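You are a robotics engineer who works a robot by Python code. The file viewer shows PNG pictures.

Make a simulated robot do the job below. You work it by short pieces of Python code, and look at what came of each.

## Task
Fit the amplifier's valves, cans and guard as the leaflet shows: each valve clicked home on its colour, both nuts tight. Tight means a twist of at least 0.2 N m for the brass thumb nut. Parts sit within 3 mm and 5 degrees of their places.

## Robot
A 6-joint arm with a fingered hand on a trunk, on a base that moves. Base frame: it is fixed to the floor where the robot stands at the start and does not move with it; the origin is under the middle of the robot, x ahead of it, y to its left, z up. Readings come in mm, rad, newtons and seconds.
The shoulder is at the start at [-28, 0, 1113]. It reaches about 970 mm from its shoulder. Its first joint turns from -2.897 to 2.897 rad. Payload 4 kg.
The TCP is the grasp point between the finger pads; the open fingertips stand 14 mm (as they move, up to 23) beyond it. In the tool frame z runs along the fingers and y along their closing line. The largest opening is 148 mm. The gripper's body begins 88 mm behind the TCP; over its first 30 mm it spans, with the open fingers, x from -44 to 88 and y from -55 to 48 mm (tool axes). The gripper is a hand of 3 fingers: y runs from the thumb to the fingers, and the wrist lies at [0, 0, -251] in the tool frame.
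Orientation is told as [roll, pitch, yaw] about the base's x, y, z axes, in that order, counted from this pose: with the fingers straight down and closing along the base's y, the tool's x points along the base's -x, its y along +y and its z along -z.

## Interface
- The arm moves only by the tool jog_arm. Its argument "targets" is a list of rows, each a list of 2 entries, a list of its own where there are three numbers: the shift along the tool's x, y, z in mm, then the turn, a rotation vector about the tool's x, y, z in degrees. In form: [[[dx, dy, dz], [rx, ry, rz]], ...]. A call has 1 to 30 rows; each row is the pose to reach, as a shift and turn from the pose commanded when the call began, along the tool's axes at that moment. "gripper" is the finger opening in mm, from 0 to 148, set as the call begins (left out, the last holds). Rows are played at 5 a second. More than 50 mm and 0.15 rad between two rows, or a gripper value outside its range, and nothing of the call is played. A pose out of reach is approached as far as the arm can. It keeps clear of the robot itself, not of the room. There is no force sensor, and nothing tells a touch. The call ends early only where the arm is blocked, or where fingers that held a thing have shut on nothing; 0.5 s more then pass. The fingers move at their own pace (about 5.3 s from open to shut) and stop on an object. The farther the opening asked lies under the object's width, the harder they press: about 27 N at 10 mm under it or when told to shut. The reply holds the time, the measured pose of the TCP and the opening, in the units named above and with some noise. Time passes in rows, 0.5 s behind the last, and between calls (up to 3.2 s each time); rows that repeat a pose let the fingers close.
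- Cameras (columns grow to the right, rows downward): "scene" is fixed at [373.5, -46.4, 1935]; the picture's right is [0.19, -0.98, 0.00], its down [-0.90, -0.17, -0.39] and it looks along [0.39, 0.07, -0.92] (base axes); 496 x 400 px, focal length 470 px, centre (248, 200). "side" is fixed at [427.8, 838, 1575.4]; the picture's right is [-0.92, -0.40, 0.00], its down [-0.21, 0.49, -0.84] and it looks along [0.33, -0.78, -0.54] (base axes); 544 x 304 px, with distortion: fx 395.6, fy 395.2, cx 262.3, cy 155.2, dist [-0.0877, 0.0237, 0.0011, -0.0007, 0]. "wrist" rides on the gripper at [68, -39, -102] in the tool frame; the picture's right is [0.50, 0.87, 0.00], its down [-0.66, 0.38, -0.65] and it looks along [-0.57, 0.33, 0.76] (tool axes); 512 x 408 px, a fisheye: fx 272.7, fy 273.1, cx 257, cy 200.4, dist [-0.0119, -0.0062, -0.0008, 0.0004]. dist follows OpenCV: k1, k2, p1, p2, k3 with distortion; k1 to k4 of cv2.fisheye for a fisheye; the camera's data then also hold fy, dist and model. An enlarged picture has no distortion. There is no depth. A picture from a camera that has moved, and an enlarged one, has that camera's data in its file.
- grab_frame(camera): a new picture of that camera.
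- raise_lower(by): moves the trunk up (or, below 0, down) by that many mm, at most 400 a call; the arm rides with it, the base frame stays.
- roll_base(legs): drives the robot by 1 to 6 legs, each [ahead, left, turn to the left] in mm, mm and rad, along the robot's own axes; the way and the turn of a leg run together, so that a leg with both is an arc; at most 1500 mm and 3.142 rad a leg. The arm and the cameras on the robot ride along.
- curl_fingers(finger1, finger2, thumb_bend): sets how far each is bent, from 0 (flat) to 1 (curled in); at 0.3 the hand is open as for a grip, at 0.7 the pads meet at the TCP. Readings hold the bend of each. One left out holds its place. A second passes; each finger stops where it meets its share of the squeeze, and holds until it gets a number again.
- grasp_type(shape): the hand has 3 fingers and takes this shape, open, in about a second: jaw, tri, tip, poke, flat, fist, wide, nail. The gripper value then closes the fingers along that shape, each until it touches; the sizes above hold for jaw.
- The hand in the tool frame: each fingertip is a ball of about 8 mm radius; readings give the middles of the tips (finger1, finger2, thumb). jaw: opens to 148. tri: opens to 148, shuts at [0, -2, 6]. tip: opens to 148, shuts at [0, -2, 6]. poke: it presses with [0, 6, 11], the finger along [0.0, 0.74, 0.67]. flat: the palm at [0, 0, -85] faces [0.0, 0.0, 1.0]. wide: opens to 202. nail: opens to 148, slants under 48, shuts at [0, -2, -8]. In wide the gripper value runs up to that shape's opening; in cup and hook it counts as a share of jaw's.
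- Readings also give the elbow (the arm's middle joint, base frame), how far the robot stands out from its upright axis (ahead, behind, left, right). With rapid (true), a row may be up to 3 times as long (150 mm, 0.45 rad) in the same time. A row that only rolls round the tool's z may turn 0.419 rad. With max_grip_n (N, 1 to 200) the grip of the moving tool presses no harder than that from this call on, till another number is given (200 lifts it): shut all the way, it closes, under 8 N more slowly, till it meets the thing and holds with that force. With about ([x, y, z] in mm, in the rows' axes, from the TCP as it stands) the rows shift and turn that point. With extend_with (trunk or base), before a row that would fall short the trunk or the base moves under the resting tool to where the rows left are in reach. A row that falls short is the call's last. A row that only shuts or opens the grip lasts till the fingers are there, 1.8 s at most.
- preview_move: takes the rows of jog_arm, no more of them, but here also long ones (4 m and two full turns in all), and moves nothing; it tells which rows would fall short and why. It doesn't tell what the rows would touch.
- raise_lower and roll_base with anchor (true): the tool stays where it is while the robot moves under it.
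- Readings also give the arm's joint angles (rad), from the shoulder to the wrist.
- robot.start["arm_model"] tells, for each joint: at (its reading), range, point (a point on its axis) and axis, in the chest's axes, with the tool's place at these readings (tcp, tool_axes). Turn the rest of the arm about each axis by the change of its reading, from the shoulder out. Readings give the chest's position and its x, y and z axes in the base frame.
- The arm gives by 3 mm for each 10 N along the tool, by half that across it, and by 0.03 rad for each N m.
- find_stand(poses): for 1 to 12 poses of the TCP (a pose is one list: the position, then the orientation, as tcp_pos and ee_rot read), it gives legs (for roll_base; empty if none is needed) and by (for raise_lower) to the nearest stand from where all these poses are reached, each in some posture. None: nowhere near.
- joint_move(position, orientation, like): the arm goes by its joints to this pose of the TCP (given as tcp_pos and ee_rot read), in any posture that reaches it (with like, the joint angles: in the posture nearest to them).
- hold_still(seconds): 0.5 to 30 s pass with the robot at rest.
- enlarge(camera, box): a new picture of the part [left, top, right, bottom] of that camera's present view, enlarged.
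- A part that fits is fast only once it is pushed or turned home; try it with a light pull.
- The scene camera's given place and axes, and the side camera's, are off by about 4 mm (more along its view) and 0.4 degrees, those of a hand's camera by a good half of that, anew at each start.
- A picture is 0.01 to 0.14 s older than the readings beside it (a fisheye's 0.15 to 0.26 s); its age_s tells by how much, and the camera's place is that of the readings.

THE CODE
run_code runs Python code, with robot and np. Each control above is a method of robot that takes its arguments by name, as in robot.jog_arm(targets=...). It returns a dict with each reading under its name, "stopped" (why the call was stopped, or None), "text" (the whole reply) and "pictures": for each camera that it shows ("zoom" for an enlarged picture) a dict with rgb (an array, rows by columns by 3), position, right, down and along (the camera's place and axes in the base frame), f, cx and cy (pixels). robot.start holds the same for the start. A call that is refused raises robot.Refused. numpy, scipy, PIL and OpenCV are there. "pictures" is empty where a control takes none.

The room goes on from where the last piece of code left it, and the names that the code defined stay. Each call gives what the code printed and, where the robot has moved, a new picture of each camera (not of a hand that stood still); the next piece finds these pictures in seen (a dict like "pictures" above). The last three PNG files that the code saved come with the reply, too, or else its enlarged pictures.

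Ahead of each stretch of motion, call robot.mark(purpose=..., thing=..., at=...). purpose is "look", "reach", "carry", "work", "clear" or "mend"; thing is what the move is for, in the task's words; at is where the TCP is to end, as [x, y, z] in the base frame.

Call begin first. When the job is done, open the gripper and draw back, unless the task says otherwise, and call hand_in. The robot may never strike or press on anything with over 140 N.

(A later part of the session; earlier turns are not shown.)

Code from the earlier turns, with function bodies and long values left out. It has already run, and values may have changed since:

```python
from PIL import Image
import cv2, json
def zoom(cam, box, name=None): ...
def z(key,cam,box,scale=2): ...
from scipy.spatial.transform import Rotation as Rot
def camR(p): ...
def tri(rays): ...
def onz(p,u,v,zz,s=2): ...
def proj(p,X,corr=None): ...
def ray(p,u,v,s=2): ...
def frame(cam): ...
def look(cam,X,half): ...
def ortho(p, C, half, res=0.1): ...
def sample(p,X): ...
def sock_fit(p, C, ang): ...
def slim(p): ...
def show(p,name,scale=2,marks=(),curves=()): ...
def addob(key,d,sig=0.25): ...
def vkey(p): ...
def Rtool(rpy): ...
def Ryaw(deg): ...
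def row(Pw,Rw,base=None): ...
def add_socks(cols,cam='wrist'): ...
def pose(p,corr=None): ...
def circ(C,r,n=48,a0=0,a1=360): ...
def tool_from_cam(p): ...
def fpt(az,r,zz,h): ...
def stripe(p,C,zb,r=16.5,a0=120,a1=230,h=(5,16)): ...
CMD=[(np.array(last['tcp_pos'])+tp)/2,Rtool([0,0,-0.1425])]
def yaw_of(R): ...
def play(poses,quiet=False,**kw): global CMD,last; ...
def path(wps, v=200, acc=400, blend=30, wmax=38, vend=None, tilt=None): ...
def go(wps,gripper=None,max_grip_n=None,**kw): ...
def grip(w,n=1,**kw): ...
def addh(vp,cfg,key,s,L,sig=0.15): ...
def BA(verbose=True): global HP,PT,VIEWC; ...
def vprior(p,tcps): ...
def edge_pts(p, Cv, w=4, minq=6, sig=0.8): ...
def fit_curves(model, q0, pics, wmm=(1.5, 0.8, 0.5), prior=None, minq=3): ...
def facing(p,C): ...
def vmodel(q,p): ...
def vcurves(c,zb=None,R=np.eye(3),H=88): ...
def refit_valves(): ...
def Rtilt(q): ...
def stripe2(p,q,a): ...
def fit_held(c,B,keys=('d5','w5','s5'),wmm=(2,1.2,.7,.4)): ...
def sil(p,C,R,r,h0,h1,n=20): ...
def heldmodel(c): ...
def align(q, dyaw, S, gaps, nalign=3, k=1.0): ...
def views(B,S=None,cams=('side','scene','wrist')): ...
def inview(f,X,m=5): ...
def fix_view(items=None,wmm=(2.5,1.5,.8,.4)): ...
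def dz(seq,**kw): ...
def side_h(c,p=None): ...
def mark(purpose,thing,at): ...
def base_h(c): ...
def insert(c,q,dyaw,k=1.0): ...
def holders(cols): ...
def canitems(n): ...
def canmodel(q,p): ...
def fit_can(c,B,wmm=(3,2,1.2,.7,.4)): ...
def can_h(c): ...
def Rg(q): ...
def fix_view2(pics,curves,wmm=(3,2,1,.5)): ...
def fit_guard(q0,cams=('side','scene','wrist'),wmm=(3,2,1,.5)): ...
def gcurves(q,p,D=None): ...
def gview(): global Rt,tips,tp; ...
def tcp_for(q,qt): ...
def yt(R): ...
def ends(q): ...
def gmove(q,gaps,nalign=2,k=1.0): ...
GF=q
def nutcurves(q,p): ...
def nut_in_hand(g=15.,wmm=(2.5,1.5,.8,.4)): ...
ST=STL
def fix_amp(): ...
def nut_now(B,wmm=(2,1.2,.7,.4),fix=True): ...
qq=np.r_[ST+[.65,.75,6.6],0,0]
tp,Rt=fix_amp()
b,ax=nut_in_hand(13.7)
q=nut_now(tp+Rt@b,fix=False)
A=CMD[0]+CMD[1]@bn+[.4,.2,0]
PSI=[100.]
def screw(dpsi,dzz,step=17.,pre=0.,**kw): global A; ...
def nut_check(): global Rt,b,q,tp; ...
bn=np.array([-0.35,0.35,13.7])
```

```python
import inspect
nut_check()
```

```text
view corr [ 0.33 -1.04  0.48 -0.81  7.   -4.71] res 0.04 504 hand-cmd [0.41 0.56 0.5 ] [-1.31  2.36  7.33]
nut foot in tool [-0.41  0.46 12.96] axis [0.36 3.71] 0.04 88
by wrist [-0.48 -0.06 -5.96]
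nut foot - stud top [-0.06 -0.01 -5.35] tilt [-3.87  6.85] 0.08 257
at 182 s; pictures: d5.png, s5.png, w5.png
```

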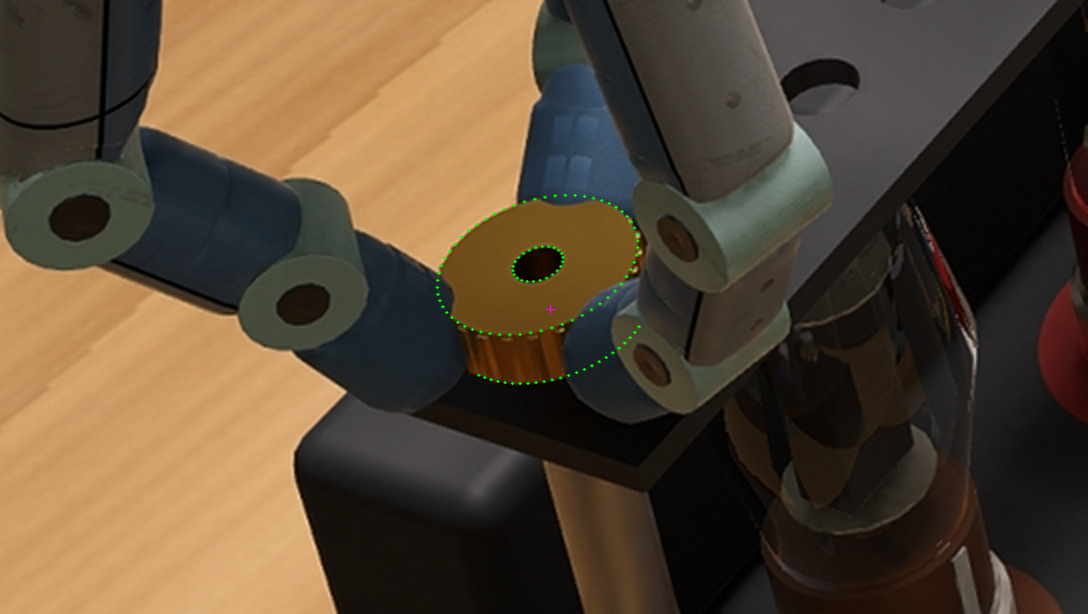

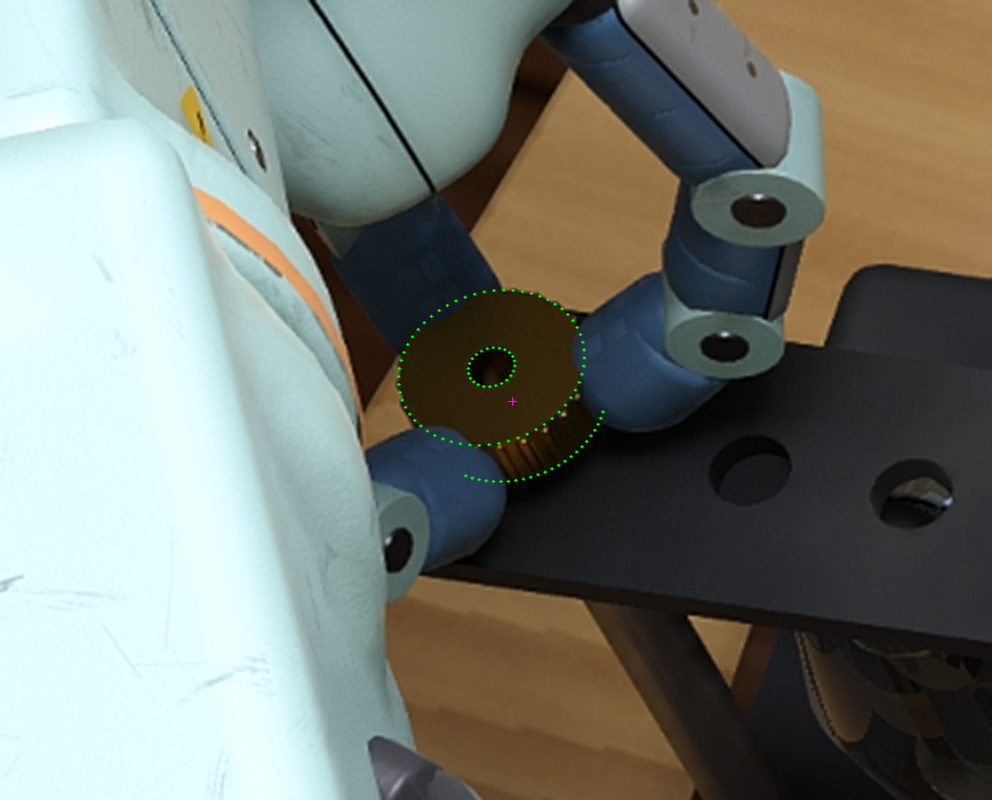

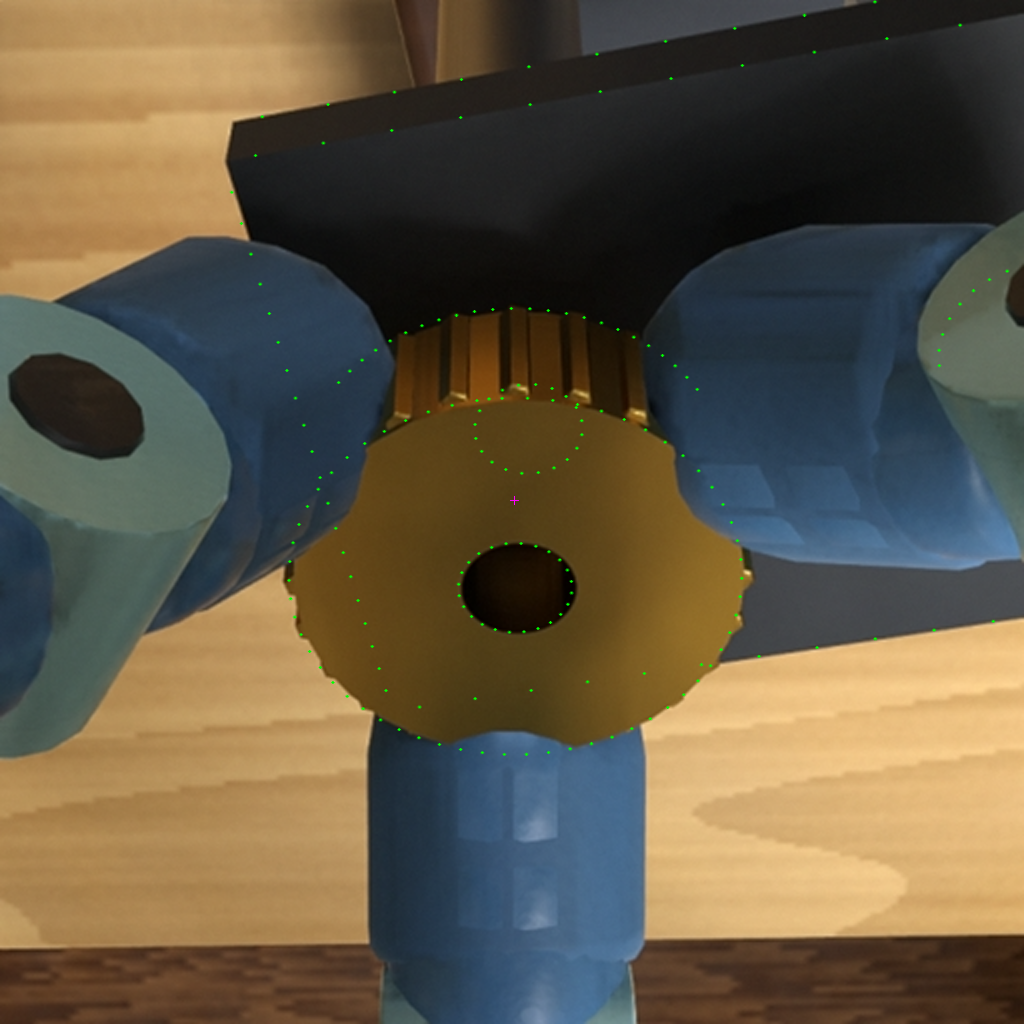

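```python
def rewind(psi1,gap,step=22.,w=37.,h=16.):
    # open, rise to the regrip height over a nut whose foot is 'gap' from the stud top, roll back to psi1
    global A
    dzz=(ST[2]+gap+h-bn[2]-.5)-A[2];dpsi=psi1-PSI[0]
    n=max(2,int(np.ceil(abs(dpsi)/step))+1);ww=np.ones(n);ww[0]=ww[-1]=.5;s=np.r_[0,0,0,np.cumsum(ww)/ww.sum()]
    zz=np.minimum(1,np.arange(1,len(s)+1)/3.)
    ps=[(A+[0,0,dzz*z]-Ryaw(PSI[0]+dpsi*a)@bn,Ryaw(PSI[0]+dpsi*a)) for a,z in zip(s,zz)]
    r=play(ps,gripper=w);A=A+[0,0,dzz];PSI[0]=psi1;return r
mark('work','first thumb nut',[883.5,448,1038])
r=rewind(100.,-5.35)
q=nut_now(ST+[0,0,-5.35])
```

```text
t 186.4 cmd [ 883.39  447.71 1038.03] 100.0 err [-0.99  1.09 -0.03] mrad [ 0.12  5.1  -0.33] w 37.6 tips r [26.66 25.64 26.3 ] z [6.6 5.2 6.3] q [-0.684, 0.757, 0.0, 0.913, -0.091, 1.363, -2.761] []
view corr [-1.07 -0.83  0.24 -0.2   2.51  0.85] res 0.02 294 hand-cmd [0.28 1.06 0.07] [-2.17  5.52  0.44]
nut foot - stud top [ 0.01 -0.   -5.32] tilt [-1.47  1.44] 0.09 262
at 186 s; pictures: scene, wrist, side, d5.png, s5.png, w5.png
```

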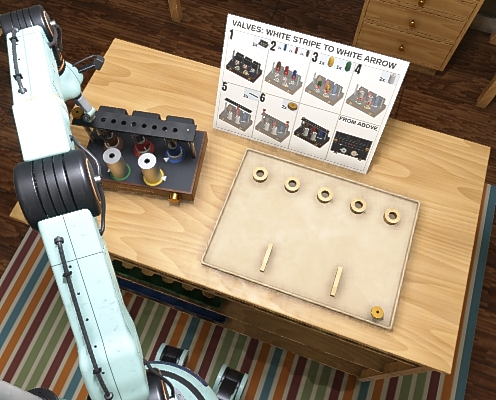

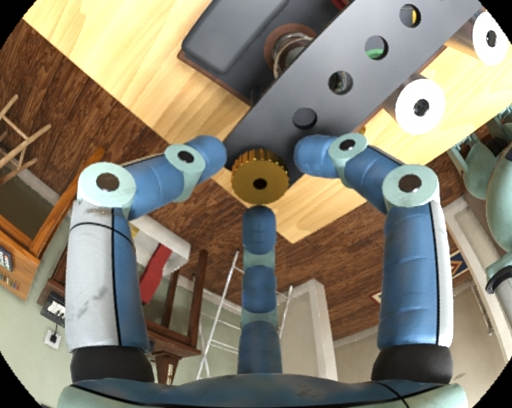

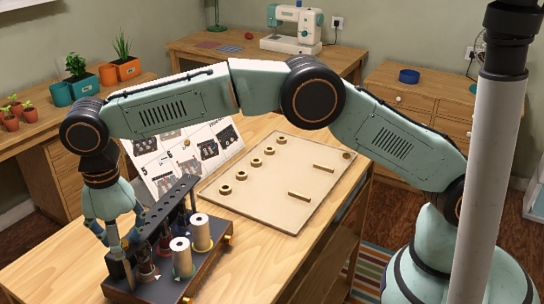

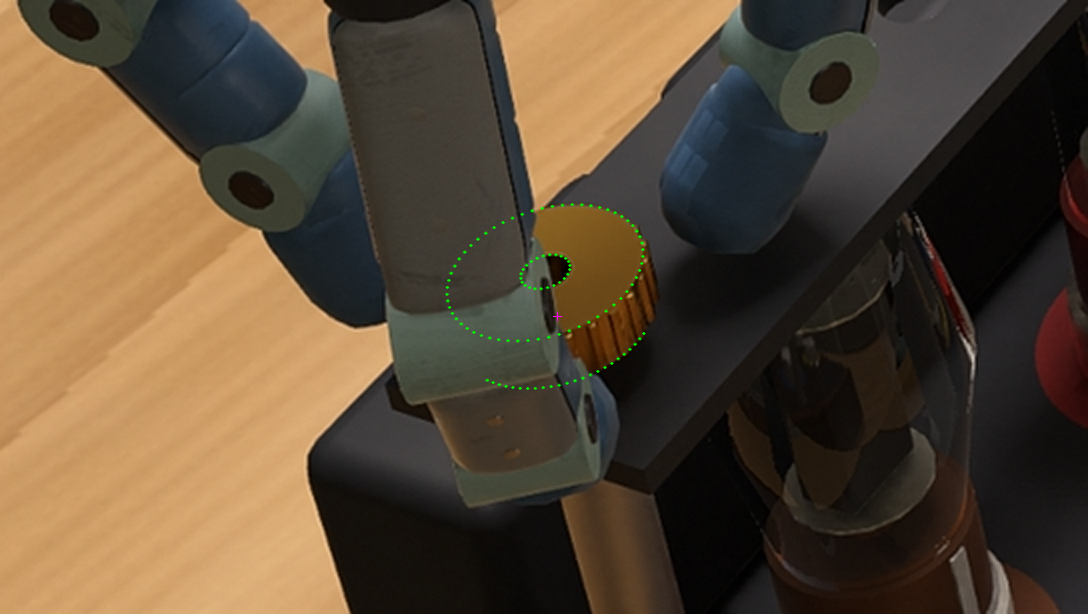

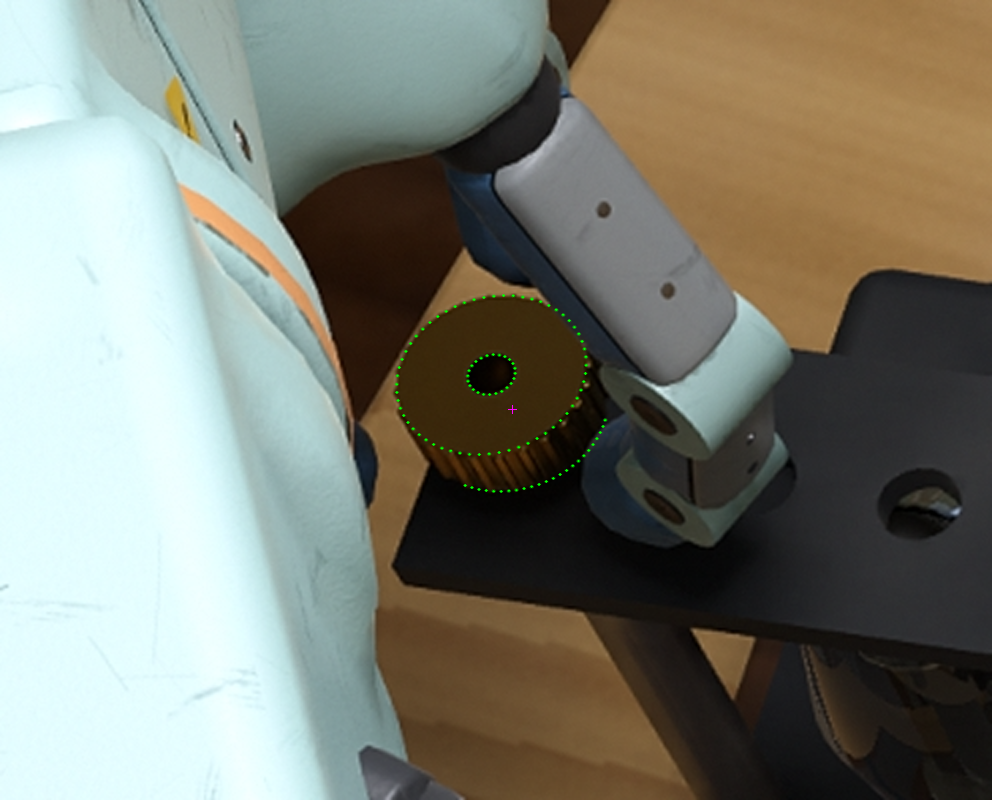

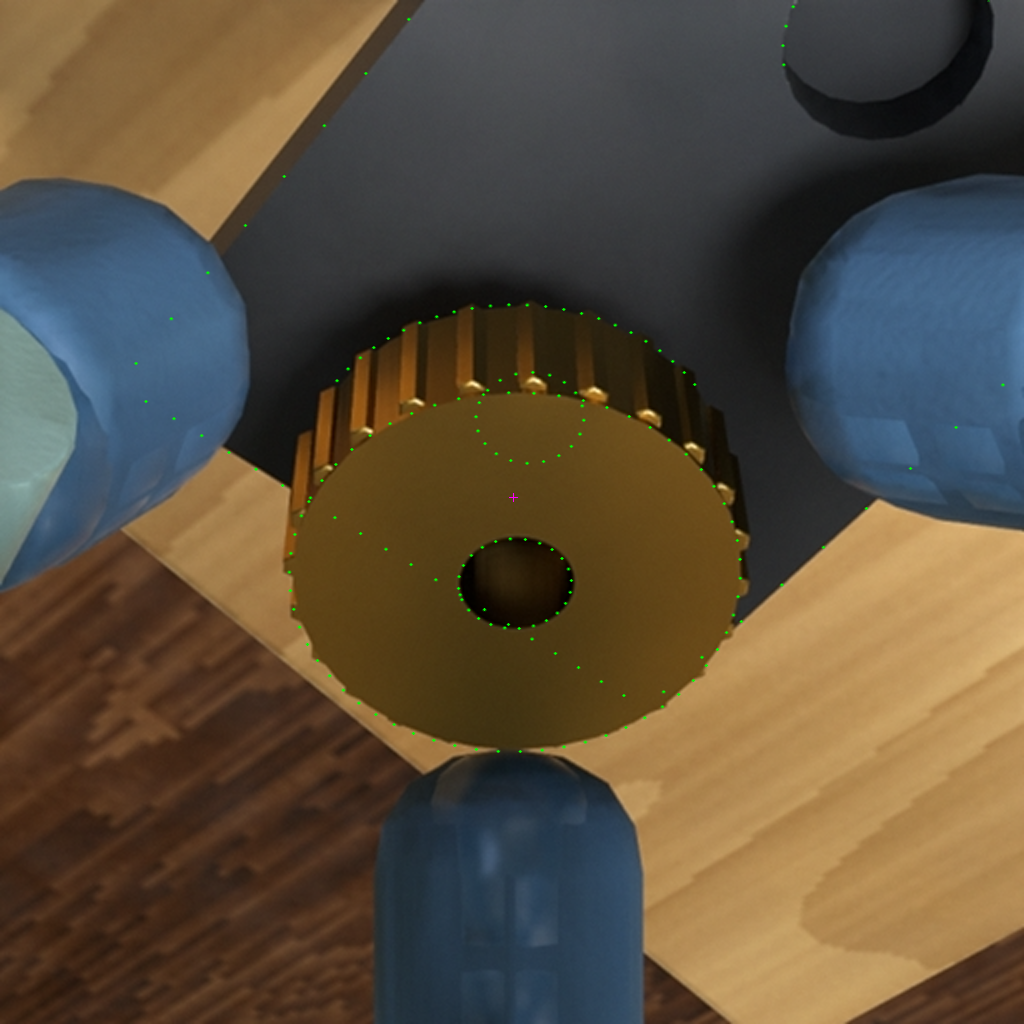

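```python
def stroke(dpsi,step=20.,w=13.,sink=2.3,pitch=1.0,**kw):
    global A
    n=max(2,int(np.ceil(abs(dpsi)/step))+1);ww=np.ones(n);ww[0]=ww[-1]=.5;s=np.r_[0,0,0,0,np.cumsum(ww)/ww.sum()]
    zz=np.r_[0,0.1,.45,.85,np.ones(n)]*-sink+s*dpsi/360*pitch
    ps=[(A+[0,0,z]-Ryaw(PSI[0]+dpsi*a)@bn,Ryaw(PSI[0]+dpsi*a)) for a,z in zip(s,zz)]
    r=play(ps,gripper=w,**kw);A=A+[0,0,zz[-1]];PSI[0]+=dpsi
    ft=np.array(r['fingertips']);az=np.radians([30,150,-90]);print('psi',PSI[0],'aim gap',round(A[2]+.5-ST[2],2),'tips sideways',-ft[:,0]*np.sin(az)+ft[:,1]*np.cos(az))
    return r
A[1]-=0.3
r=stroke(-322.)
nut_check()
```

```text
t 192.0 cmd [ 883.48  447.72 1034.84] 138.0 err [0.02 0.48 0.56] mrad [-3.57  0.52 -0.56] w 26.8 tips r [17.01 17.31 17.  ] z [4.  4.3 3.8] q [-0.684, 0.757, 0.0, 0.923, -0.096, 1.353, 2.862] []
psi -222.0 aim gap -6.24 tips sideways [-0.35  0.64 -0.3 ]
view corr [-0.23 -1.49  0.01 -0.67  0.24  1.37] res 0.03 508 hand-cmd [0.41 0.6  0.21] [-5.35  1.16 -1.07]
nut foot in tool [-0.77  0.28 14.15] axis [6.78 4.36] 0.04 89
by wrist [-0.62  0.   -6.99]
nut foot - stud top [-0.04 -0.02 -6.26] tilt [-4.94  5.75] 0.07 258
at 192 s; pictures: scene, wrist, side, d5.png, s5.png, w5.png
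```

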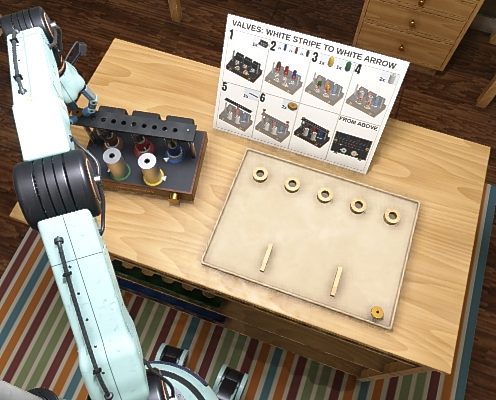

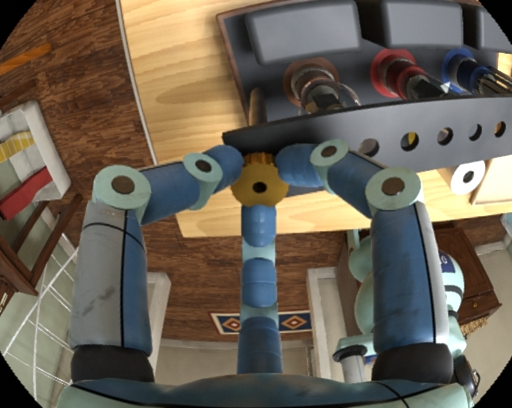

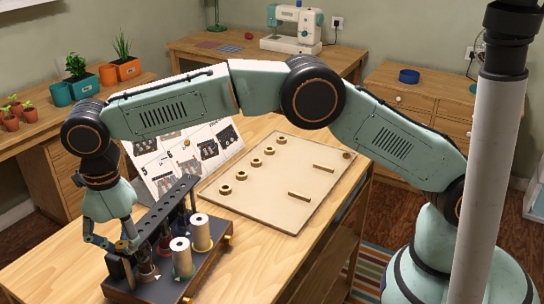

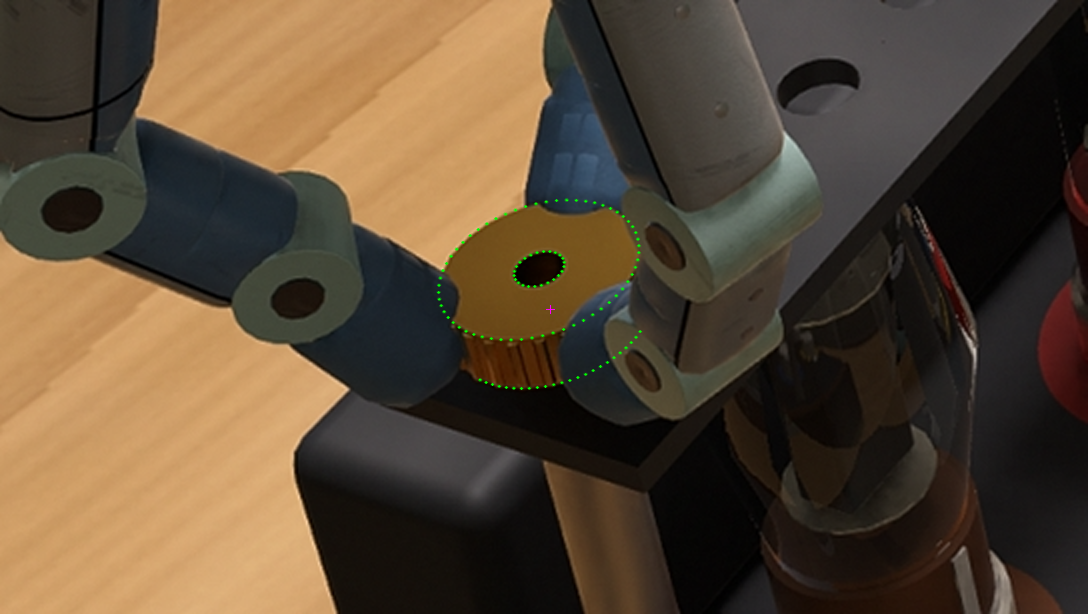

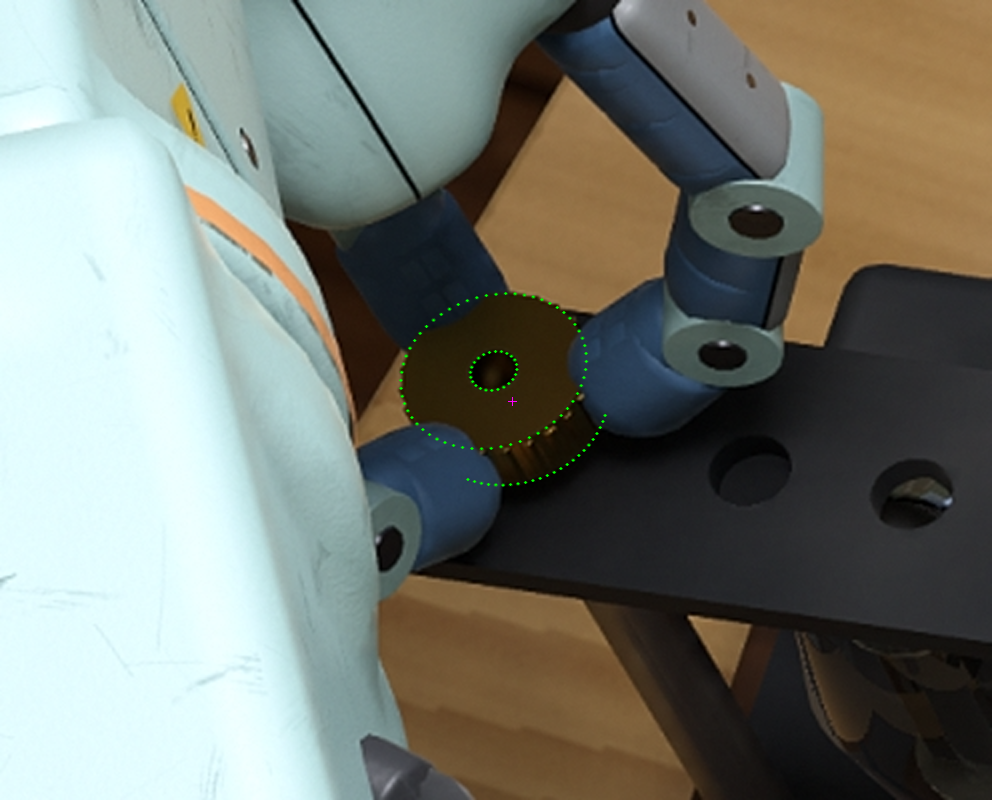

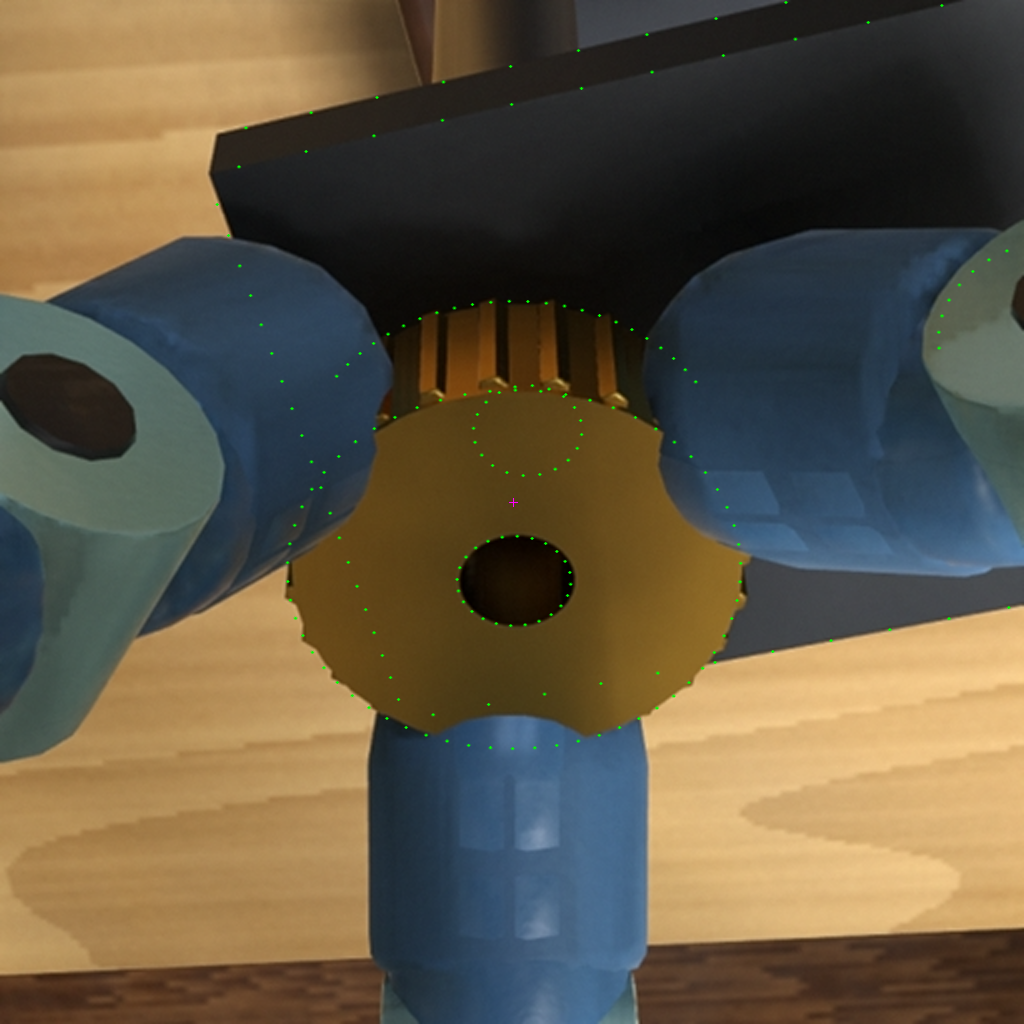

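```python
import os
def small(names=('d5','s5','w5'),h=420,out='m5'):
    ims=[]
    for n in names:
        if os.path.exists(n+'.png'):
            im=np.array(Image.open(n+'.png'));ims.append(cv2.resize(im,(int(im.shape[1]*h/im.shape[0]),h),interpolation=cv2.INTER_AREA));os.remove(n+'.png')
    Image.fromarray(np.hstack(ims)).save(out+'.png')
r=rewind(102.,-6.26)
r=stroke(-324.,sink=2.6)
nut_check();small()
```

```text
t 197.6 cmd [ 883.4   447.42 1037.12] 102.0 err [0.2  0.38 0.38] mrad [0.7  6.29 1.77] w 37.2 tips r [25.9  26.43 26.5 ] z [5.8 4.6 6.3] q [-0.681, 0.757, 0.0, 0.918, -0.089, 1.36, -2.8] []
t 202.9 cmd [ 883.48  447.72 1033.62] 138.0 err [ 1.22  0.08 -0.62] mrad [ 2.01  2.23 -0.55] w 26.2 tips r [16.1  18.29 16.51] z [3.7 4.4 4.6] q [-0.681, 0.756, 0.0, 0.929, -0.089, 1.346, 2.859] []
psi -222.0 aim gap -7.46 tips sideways [0.29 1.41 0.7 ]
view corr [ -0.69  -0.65   0.5   -1.64  10.75 -10.98] res 0.03 513 hand-cmd [ 0.72  0.3  -0.11] [ 1.77  2.3  12.09]
nut foot in tool [-1.04  0.37 13.4 ] axis [ 0.46 -1.94] 0.05 90
by wrist [-0.58 -0.1  -7.77]
nut foot - stud top [-0.07  0.04 -7.17] tilt [0.53 5.17] 0.08 251
at 203 s; pictures: scene, wrist, side, m5.png
```

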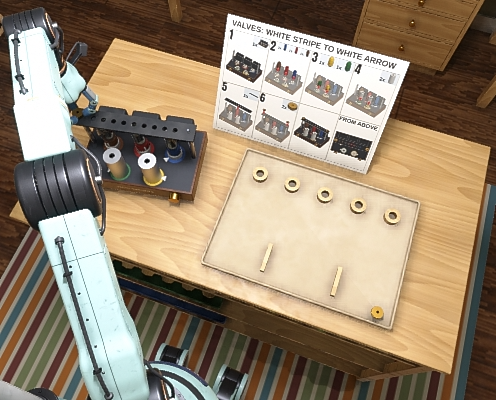

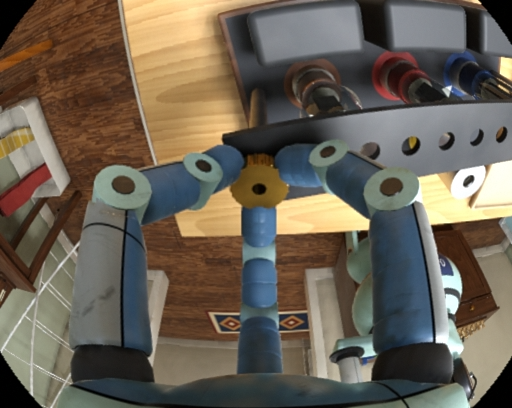

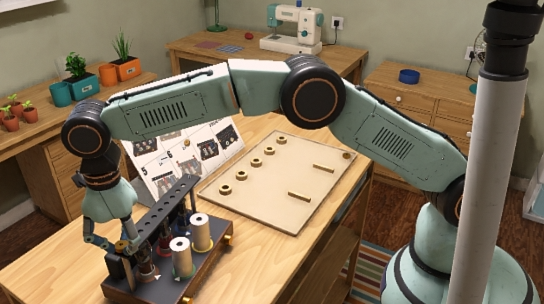

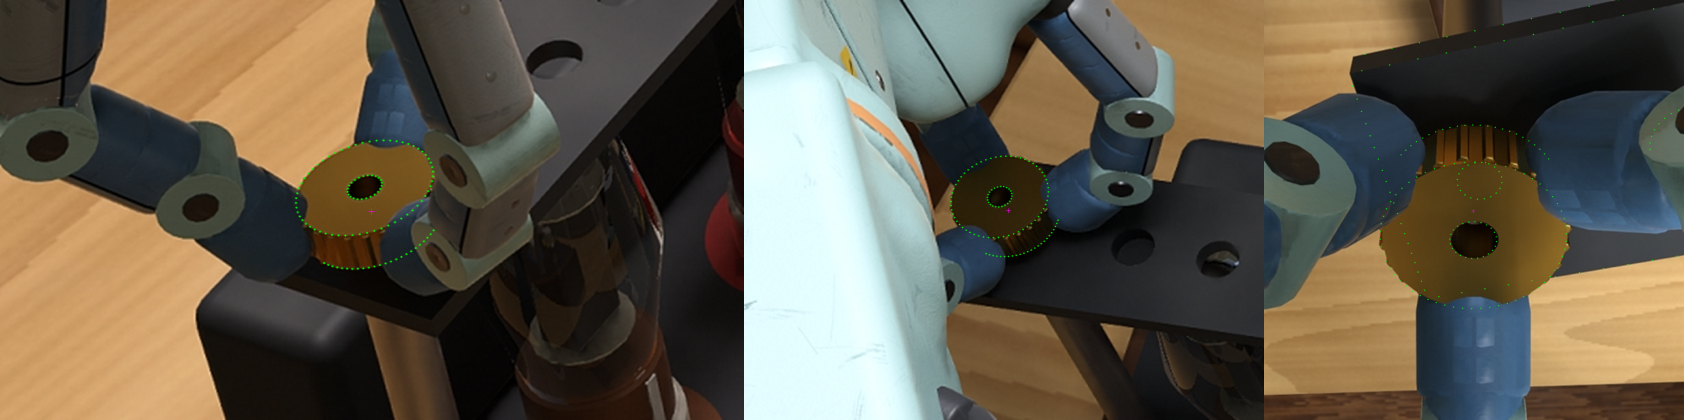

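```python
def twist(n=12):
    rs=[robot.grab_frame(camera='side') for _ in range(n)]
    ft=np.array([r['fingertips'] for r in rs]);az=np.radians([30,150,-90])
    sw=-ft[:,:,0]*np.sin(az)+ft[:,:,1]*np.cos(az);rr=ft[:,:,0]*np.cos(az)+ft[:,:,1]*np.sin(az)
    er=np.array([Rot.from_matrix(Rtool(r['ee_rot'])@CMD[1].T).as_rotvec()*1000 for r in rs])
    print('t',rs[0]['time'],rs[-1]['time'],'sideways',sw.mean(0),'sd',sw.std(0),'radial',rr.mean(0),'z',ft[:,:,2].mean(0),'mrad',er.mean(0),er.std(0))
twist()
```

```text
Traceback (most recent call last):
  File "code87", line 7, in <module>
    twist()
    ~~~~~^^
  File "code87", line 3, in twist
    ft=np.array([r['fingertips'] for r in rs]);az=np.radians([30,150,-90])
                 ~^^^^^^^^^^^^^^
KeyError: 'fingertips'
at 203 s; pictures: none, as the robot has not moved
```

```python
r_=robot.grab_frame(camera='wrist');print(r_.keys());print(r_['text'])
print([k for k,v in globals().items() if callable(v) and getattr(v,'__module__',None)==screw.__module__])
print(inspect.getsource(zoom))
WB=[170,110,350,250]
REFW=zoom('wrist',WB);Image.fromarray(REFW['rgb']).save('w5.png');print(REFW['rgb'].shape)
```

```text
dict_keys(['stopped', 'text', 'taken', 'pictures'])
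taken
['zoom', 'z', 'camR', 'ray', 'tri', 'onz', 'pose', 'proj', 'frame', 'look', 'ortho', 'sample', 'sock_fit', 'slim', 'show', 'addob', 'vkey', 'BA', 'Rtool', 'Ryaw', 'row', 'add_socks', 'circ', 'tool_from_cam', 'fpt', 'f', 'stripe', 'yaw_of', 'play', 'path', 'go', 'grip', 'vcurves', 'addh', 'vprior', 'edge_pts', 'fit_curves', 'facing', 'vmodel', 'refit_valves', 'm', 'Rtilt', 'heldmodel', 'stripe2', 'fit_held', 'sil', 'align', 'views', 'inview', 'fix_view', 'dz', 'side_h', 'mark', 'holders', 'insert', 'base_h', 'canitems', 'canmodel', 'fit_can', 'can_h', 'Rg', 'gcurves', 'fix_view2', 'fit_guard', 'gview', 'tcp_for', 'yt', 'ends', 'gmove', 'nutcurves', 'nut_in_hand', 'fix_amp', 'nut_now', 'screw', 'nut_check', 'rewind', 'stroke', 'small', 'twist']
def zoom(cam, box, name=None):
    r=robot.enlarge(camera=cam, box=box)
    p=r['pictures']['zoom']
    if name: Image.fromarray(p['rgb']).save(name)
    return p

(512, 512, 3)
at 203 s; pictures: w5.png
```

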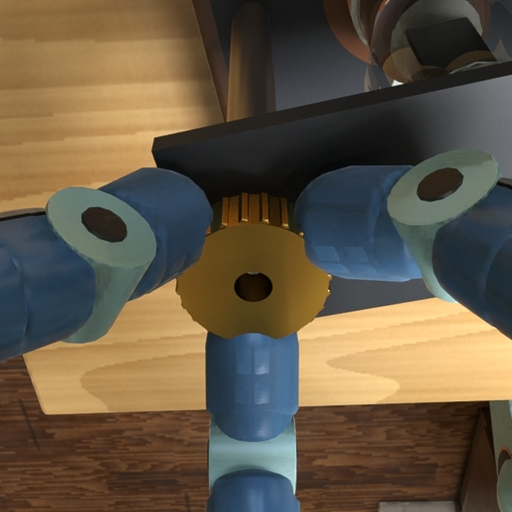

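```python
r=rewind(102.,-7.17,h=16.0)
r=stroke(-200.,w=18.,sink=1.8)
nut_check();small()
```

```text
t 207.7 cmd [ 883.4   447.42 1036.21] 102.0 err [-0.7   2.48  0.49] mrad [-2.37  1.54  1.76] w 36.8 tips r [24.96 26.56 25.91] z [6.4 5.8 6.1] q [-0.684, 0.756, 0.0, 0.92, -0.094, 1.358, -2.794] []
t 211.8 cmd [ 882.69  448.09 1033.86] -98.0 err [0.41 0.11 0.94] mrad [-0.99  0.14 -2.58] w 24.6 tips r [17.39 18.06 16.41] z [3.3 4.4 5. ] q [-0.684, 0.756, 0.0, 0.929, -0.094, 1.347, 0.7] []
psi -98.0 aim gap -7.23 tips sideways [ 0.7  -1.02 -0.6 ]
view corr [ -0.29  -0.46   0.26   0.4   10.37 -10.1 ] res 0.06 860 hand-cmd [0.67 0.76 0.5 ] [-0.32 -1.24 10.62]
nut foot in tool [-0.72  0.56 14.8 ] axis [4.85 3.31] 0.03 89
by wrist [ 0.1  -0.5  -8.32]
nut foot - stud top [-0.13  0.1  -7.7 ] tilt [1.51 9.18] 0.08 246
at 212 s; pictures: scene, wrist, side, m5.png
```

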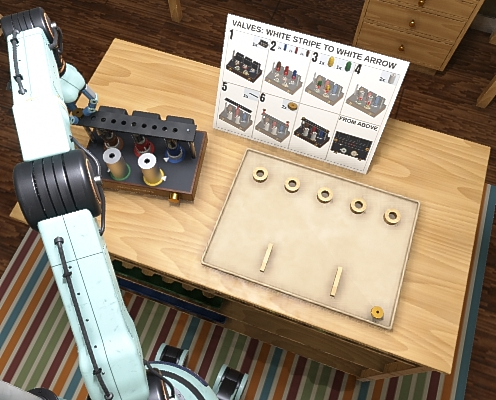

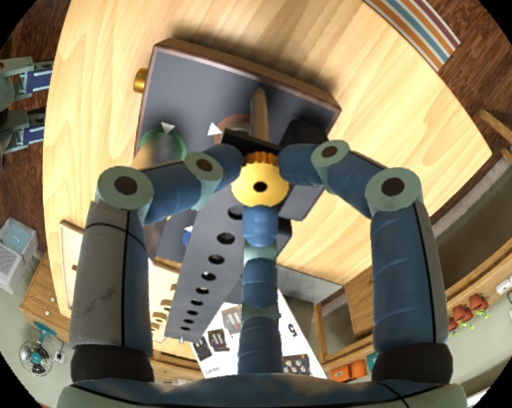

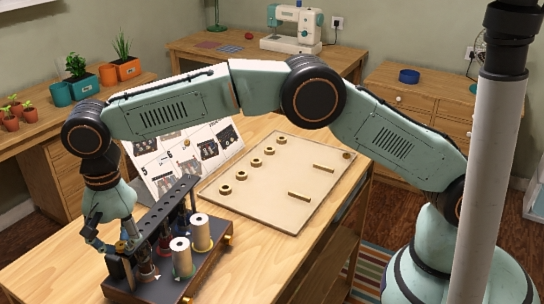

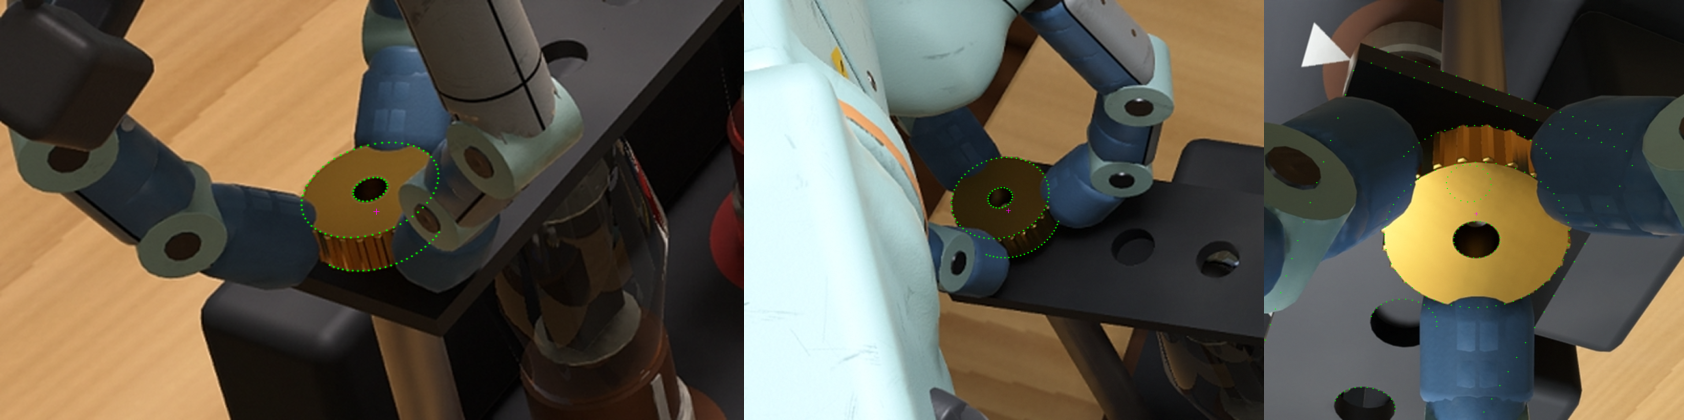

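```python
r=screw(-124.,-.5,step=20.)
nut_check();small()
```

```text
t 213.8 cmd [ 883.48  447.72 1033.36] 138.0 err [0.02 0.08 1.34] mrad [ 4.02  4.45 -2.55] w 23.2 tips r [17.48 18.33 17.9 ] z [5.7 5.3 5.8] q [-0.682, 0.756, 0.0, 0.927, -0.087, 1.349, 2.861] []
psi -222.0 aim gap -7.73 tips sideways [ 0.07 -0.15 -0.3 ]
view corr [-2.15 -0.66  1.7   9.99 -2.01 11.93] res 0.25 192 hand-cmd [ 0.66  2.78 -0.87] [ -5.6   -4.31 -14.41]
nut foot in tool [-0.96  0.54 15.2 ] axis [-0.07 -0.52] 0.05 96
by wrist [ -0.6    2.12 -10.6 ]
nut foot - stud top [ 0.35  2.02 -9.63] tilt [ -2.56 -21.51] 0.11 148
at 214 s; pictures: scene, wrist, side, m5.png
```

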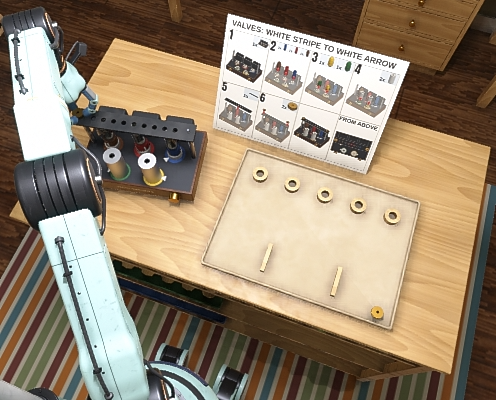

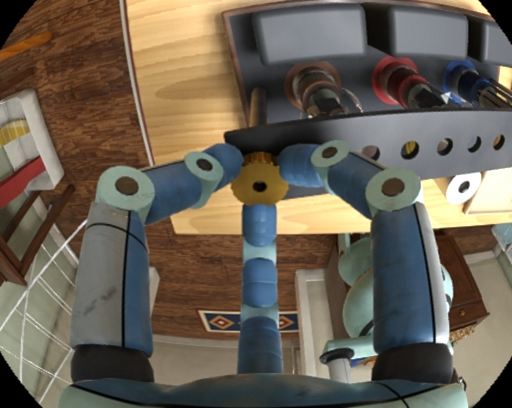

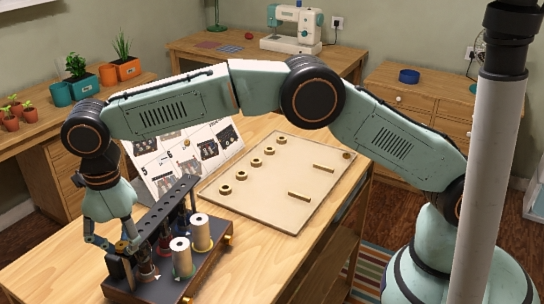

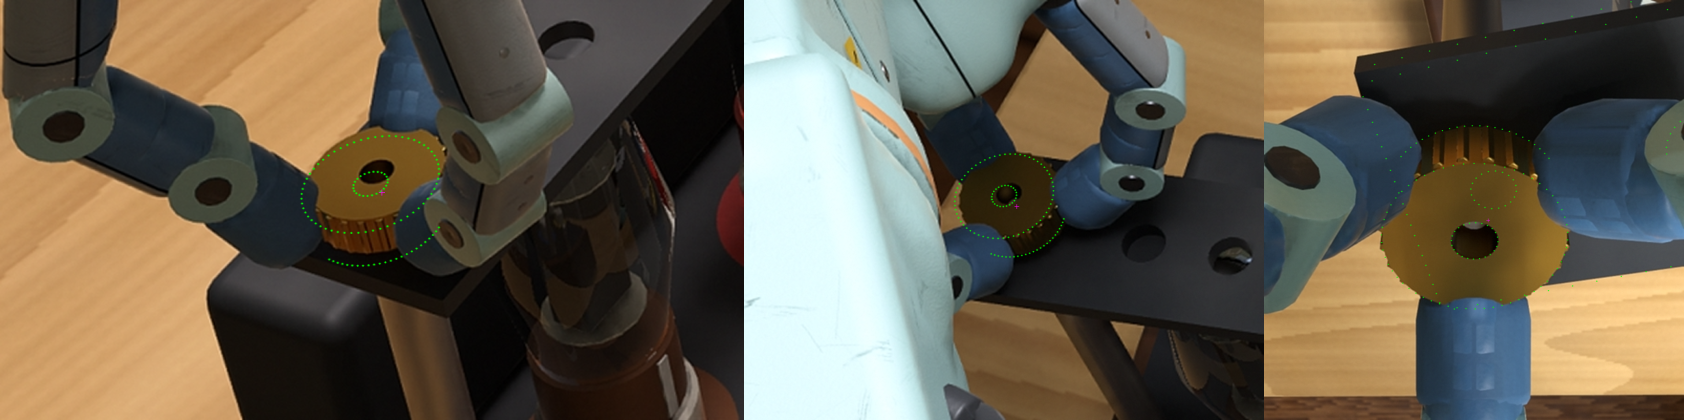

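```python
def gap(g0,S=None,wmm=(1.5,.9,.5,.35)):
    S=ST if S is None else S
    pp=[look('side',S,30),look('scene',S,40)]
    q,e,n=fit_curves(nutcurves,np.r_[S+[0,0,g0],0,0],pp,wmm=wmm,prior=np.array([.3,.3,3,3,3.]),minq=2)
    print('nut foot - stud top',q[:3]-S,'tilt',q[3:],round(e,2),n)
    for p,k in zip(pp,('d5','s5')): show(p,k,curves=nutcurves(q,p))
    Image.fromarray(zoom('wrist',WB)['rgb']).save('w5.png');small(h=500)
    return q[2]-S[2]
g=gap(-8.05)
```

```text
nut foot - stud top [-0.11  0.05 -7.99] tilt [-0.76  2.18] 0.09 175
at 214 s; pictures: none, as the robot has not moved
```

```python
Image.open('m5.png').save('m6.png');print(os.getcwd())
```

```text
/workdir/runs/start0
at 214 s; pictures: none, as the robot has not moved
```

View /workdir/runs/start0/m6.png

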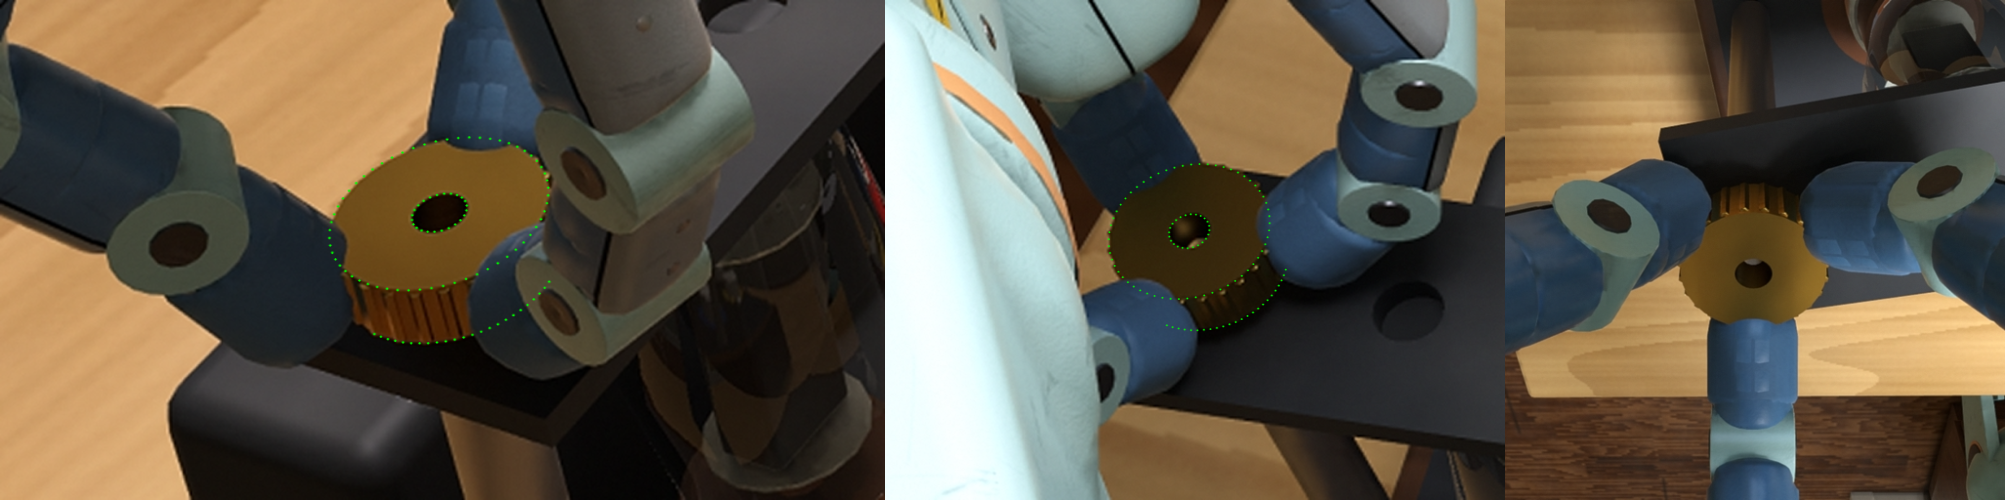

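```python
r=rewind(70.,-8.03,h=16.2)
r=stroke(-170.,w=14.,sink=2.5)
g=gap(-8.5)
```

```text
t 218.4 cmd [ 883.19  447.25 1035.55] 70.0 err [-0.49  1.55 -0.45] mrad [-1.8   3.84  2.27] w 37.2 tips r [26.53 25.73 26.7 ] z [6.3 5.9 6.1] q [-0.682, 0.757, 0.0, 0.922, -0.094, 1.356, -2.239] []
t 222.3 cmd [ 882.7   448.1  1032.58] -100.0 err [1.2  3.   0.92] mrad [ 0.29 -4.11  0.33] w 23.7 tips r [15.86 18.66 17.4 ] z [4.7 4.5 4.4] q [-0.686, 0.754, 0.0, 0.934, -0.096, 1.34, 0.735] []
psi -100.0 aim gap -8.5 tips sideways [ 0.08 -0.31 -0.3 ]
nut foot - stud top [-0.04  0.05 -8.49] tilt [0.73 1.63] 0.09 163
at 222 s; pictures: scene, wrist, side
```

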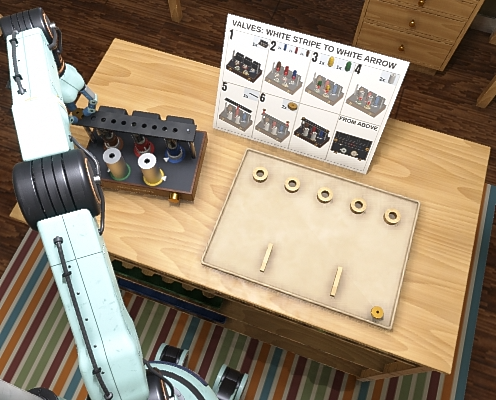

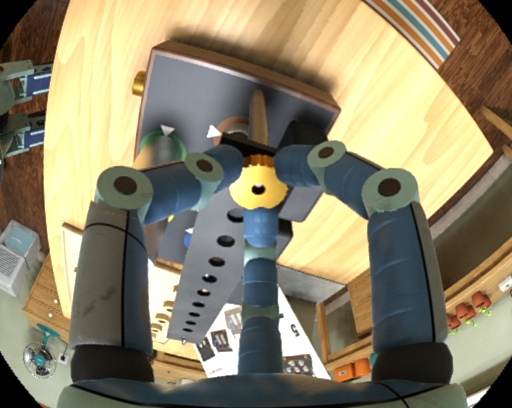

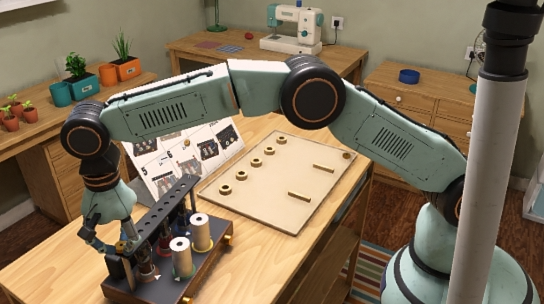

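```python
pp=[look('side',ST+[0,0,-5],30),look('scene',ST+[0,0,-5],40)]
for p,k in zip(pp,('d6','s6')): show(p,k,curves=gcurves(GF,p))
show(zoom('wrist',[80,60,440,380]),'w6')
```

```text
at 222 s; pictures: d6.png, s6.png, w6.png
```

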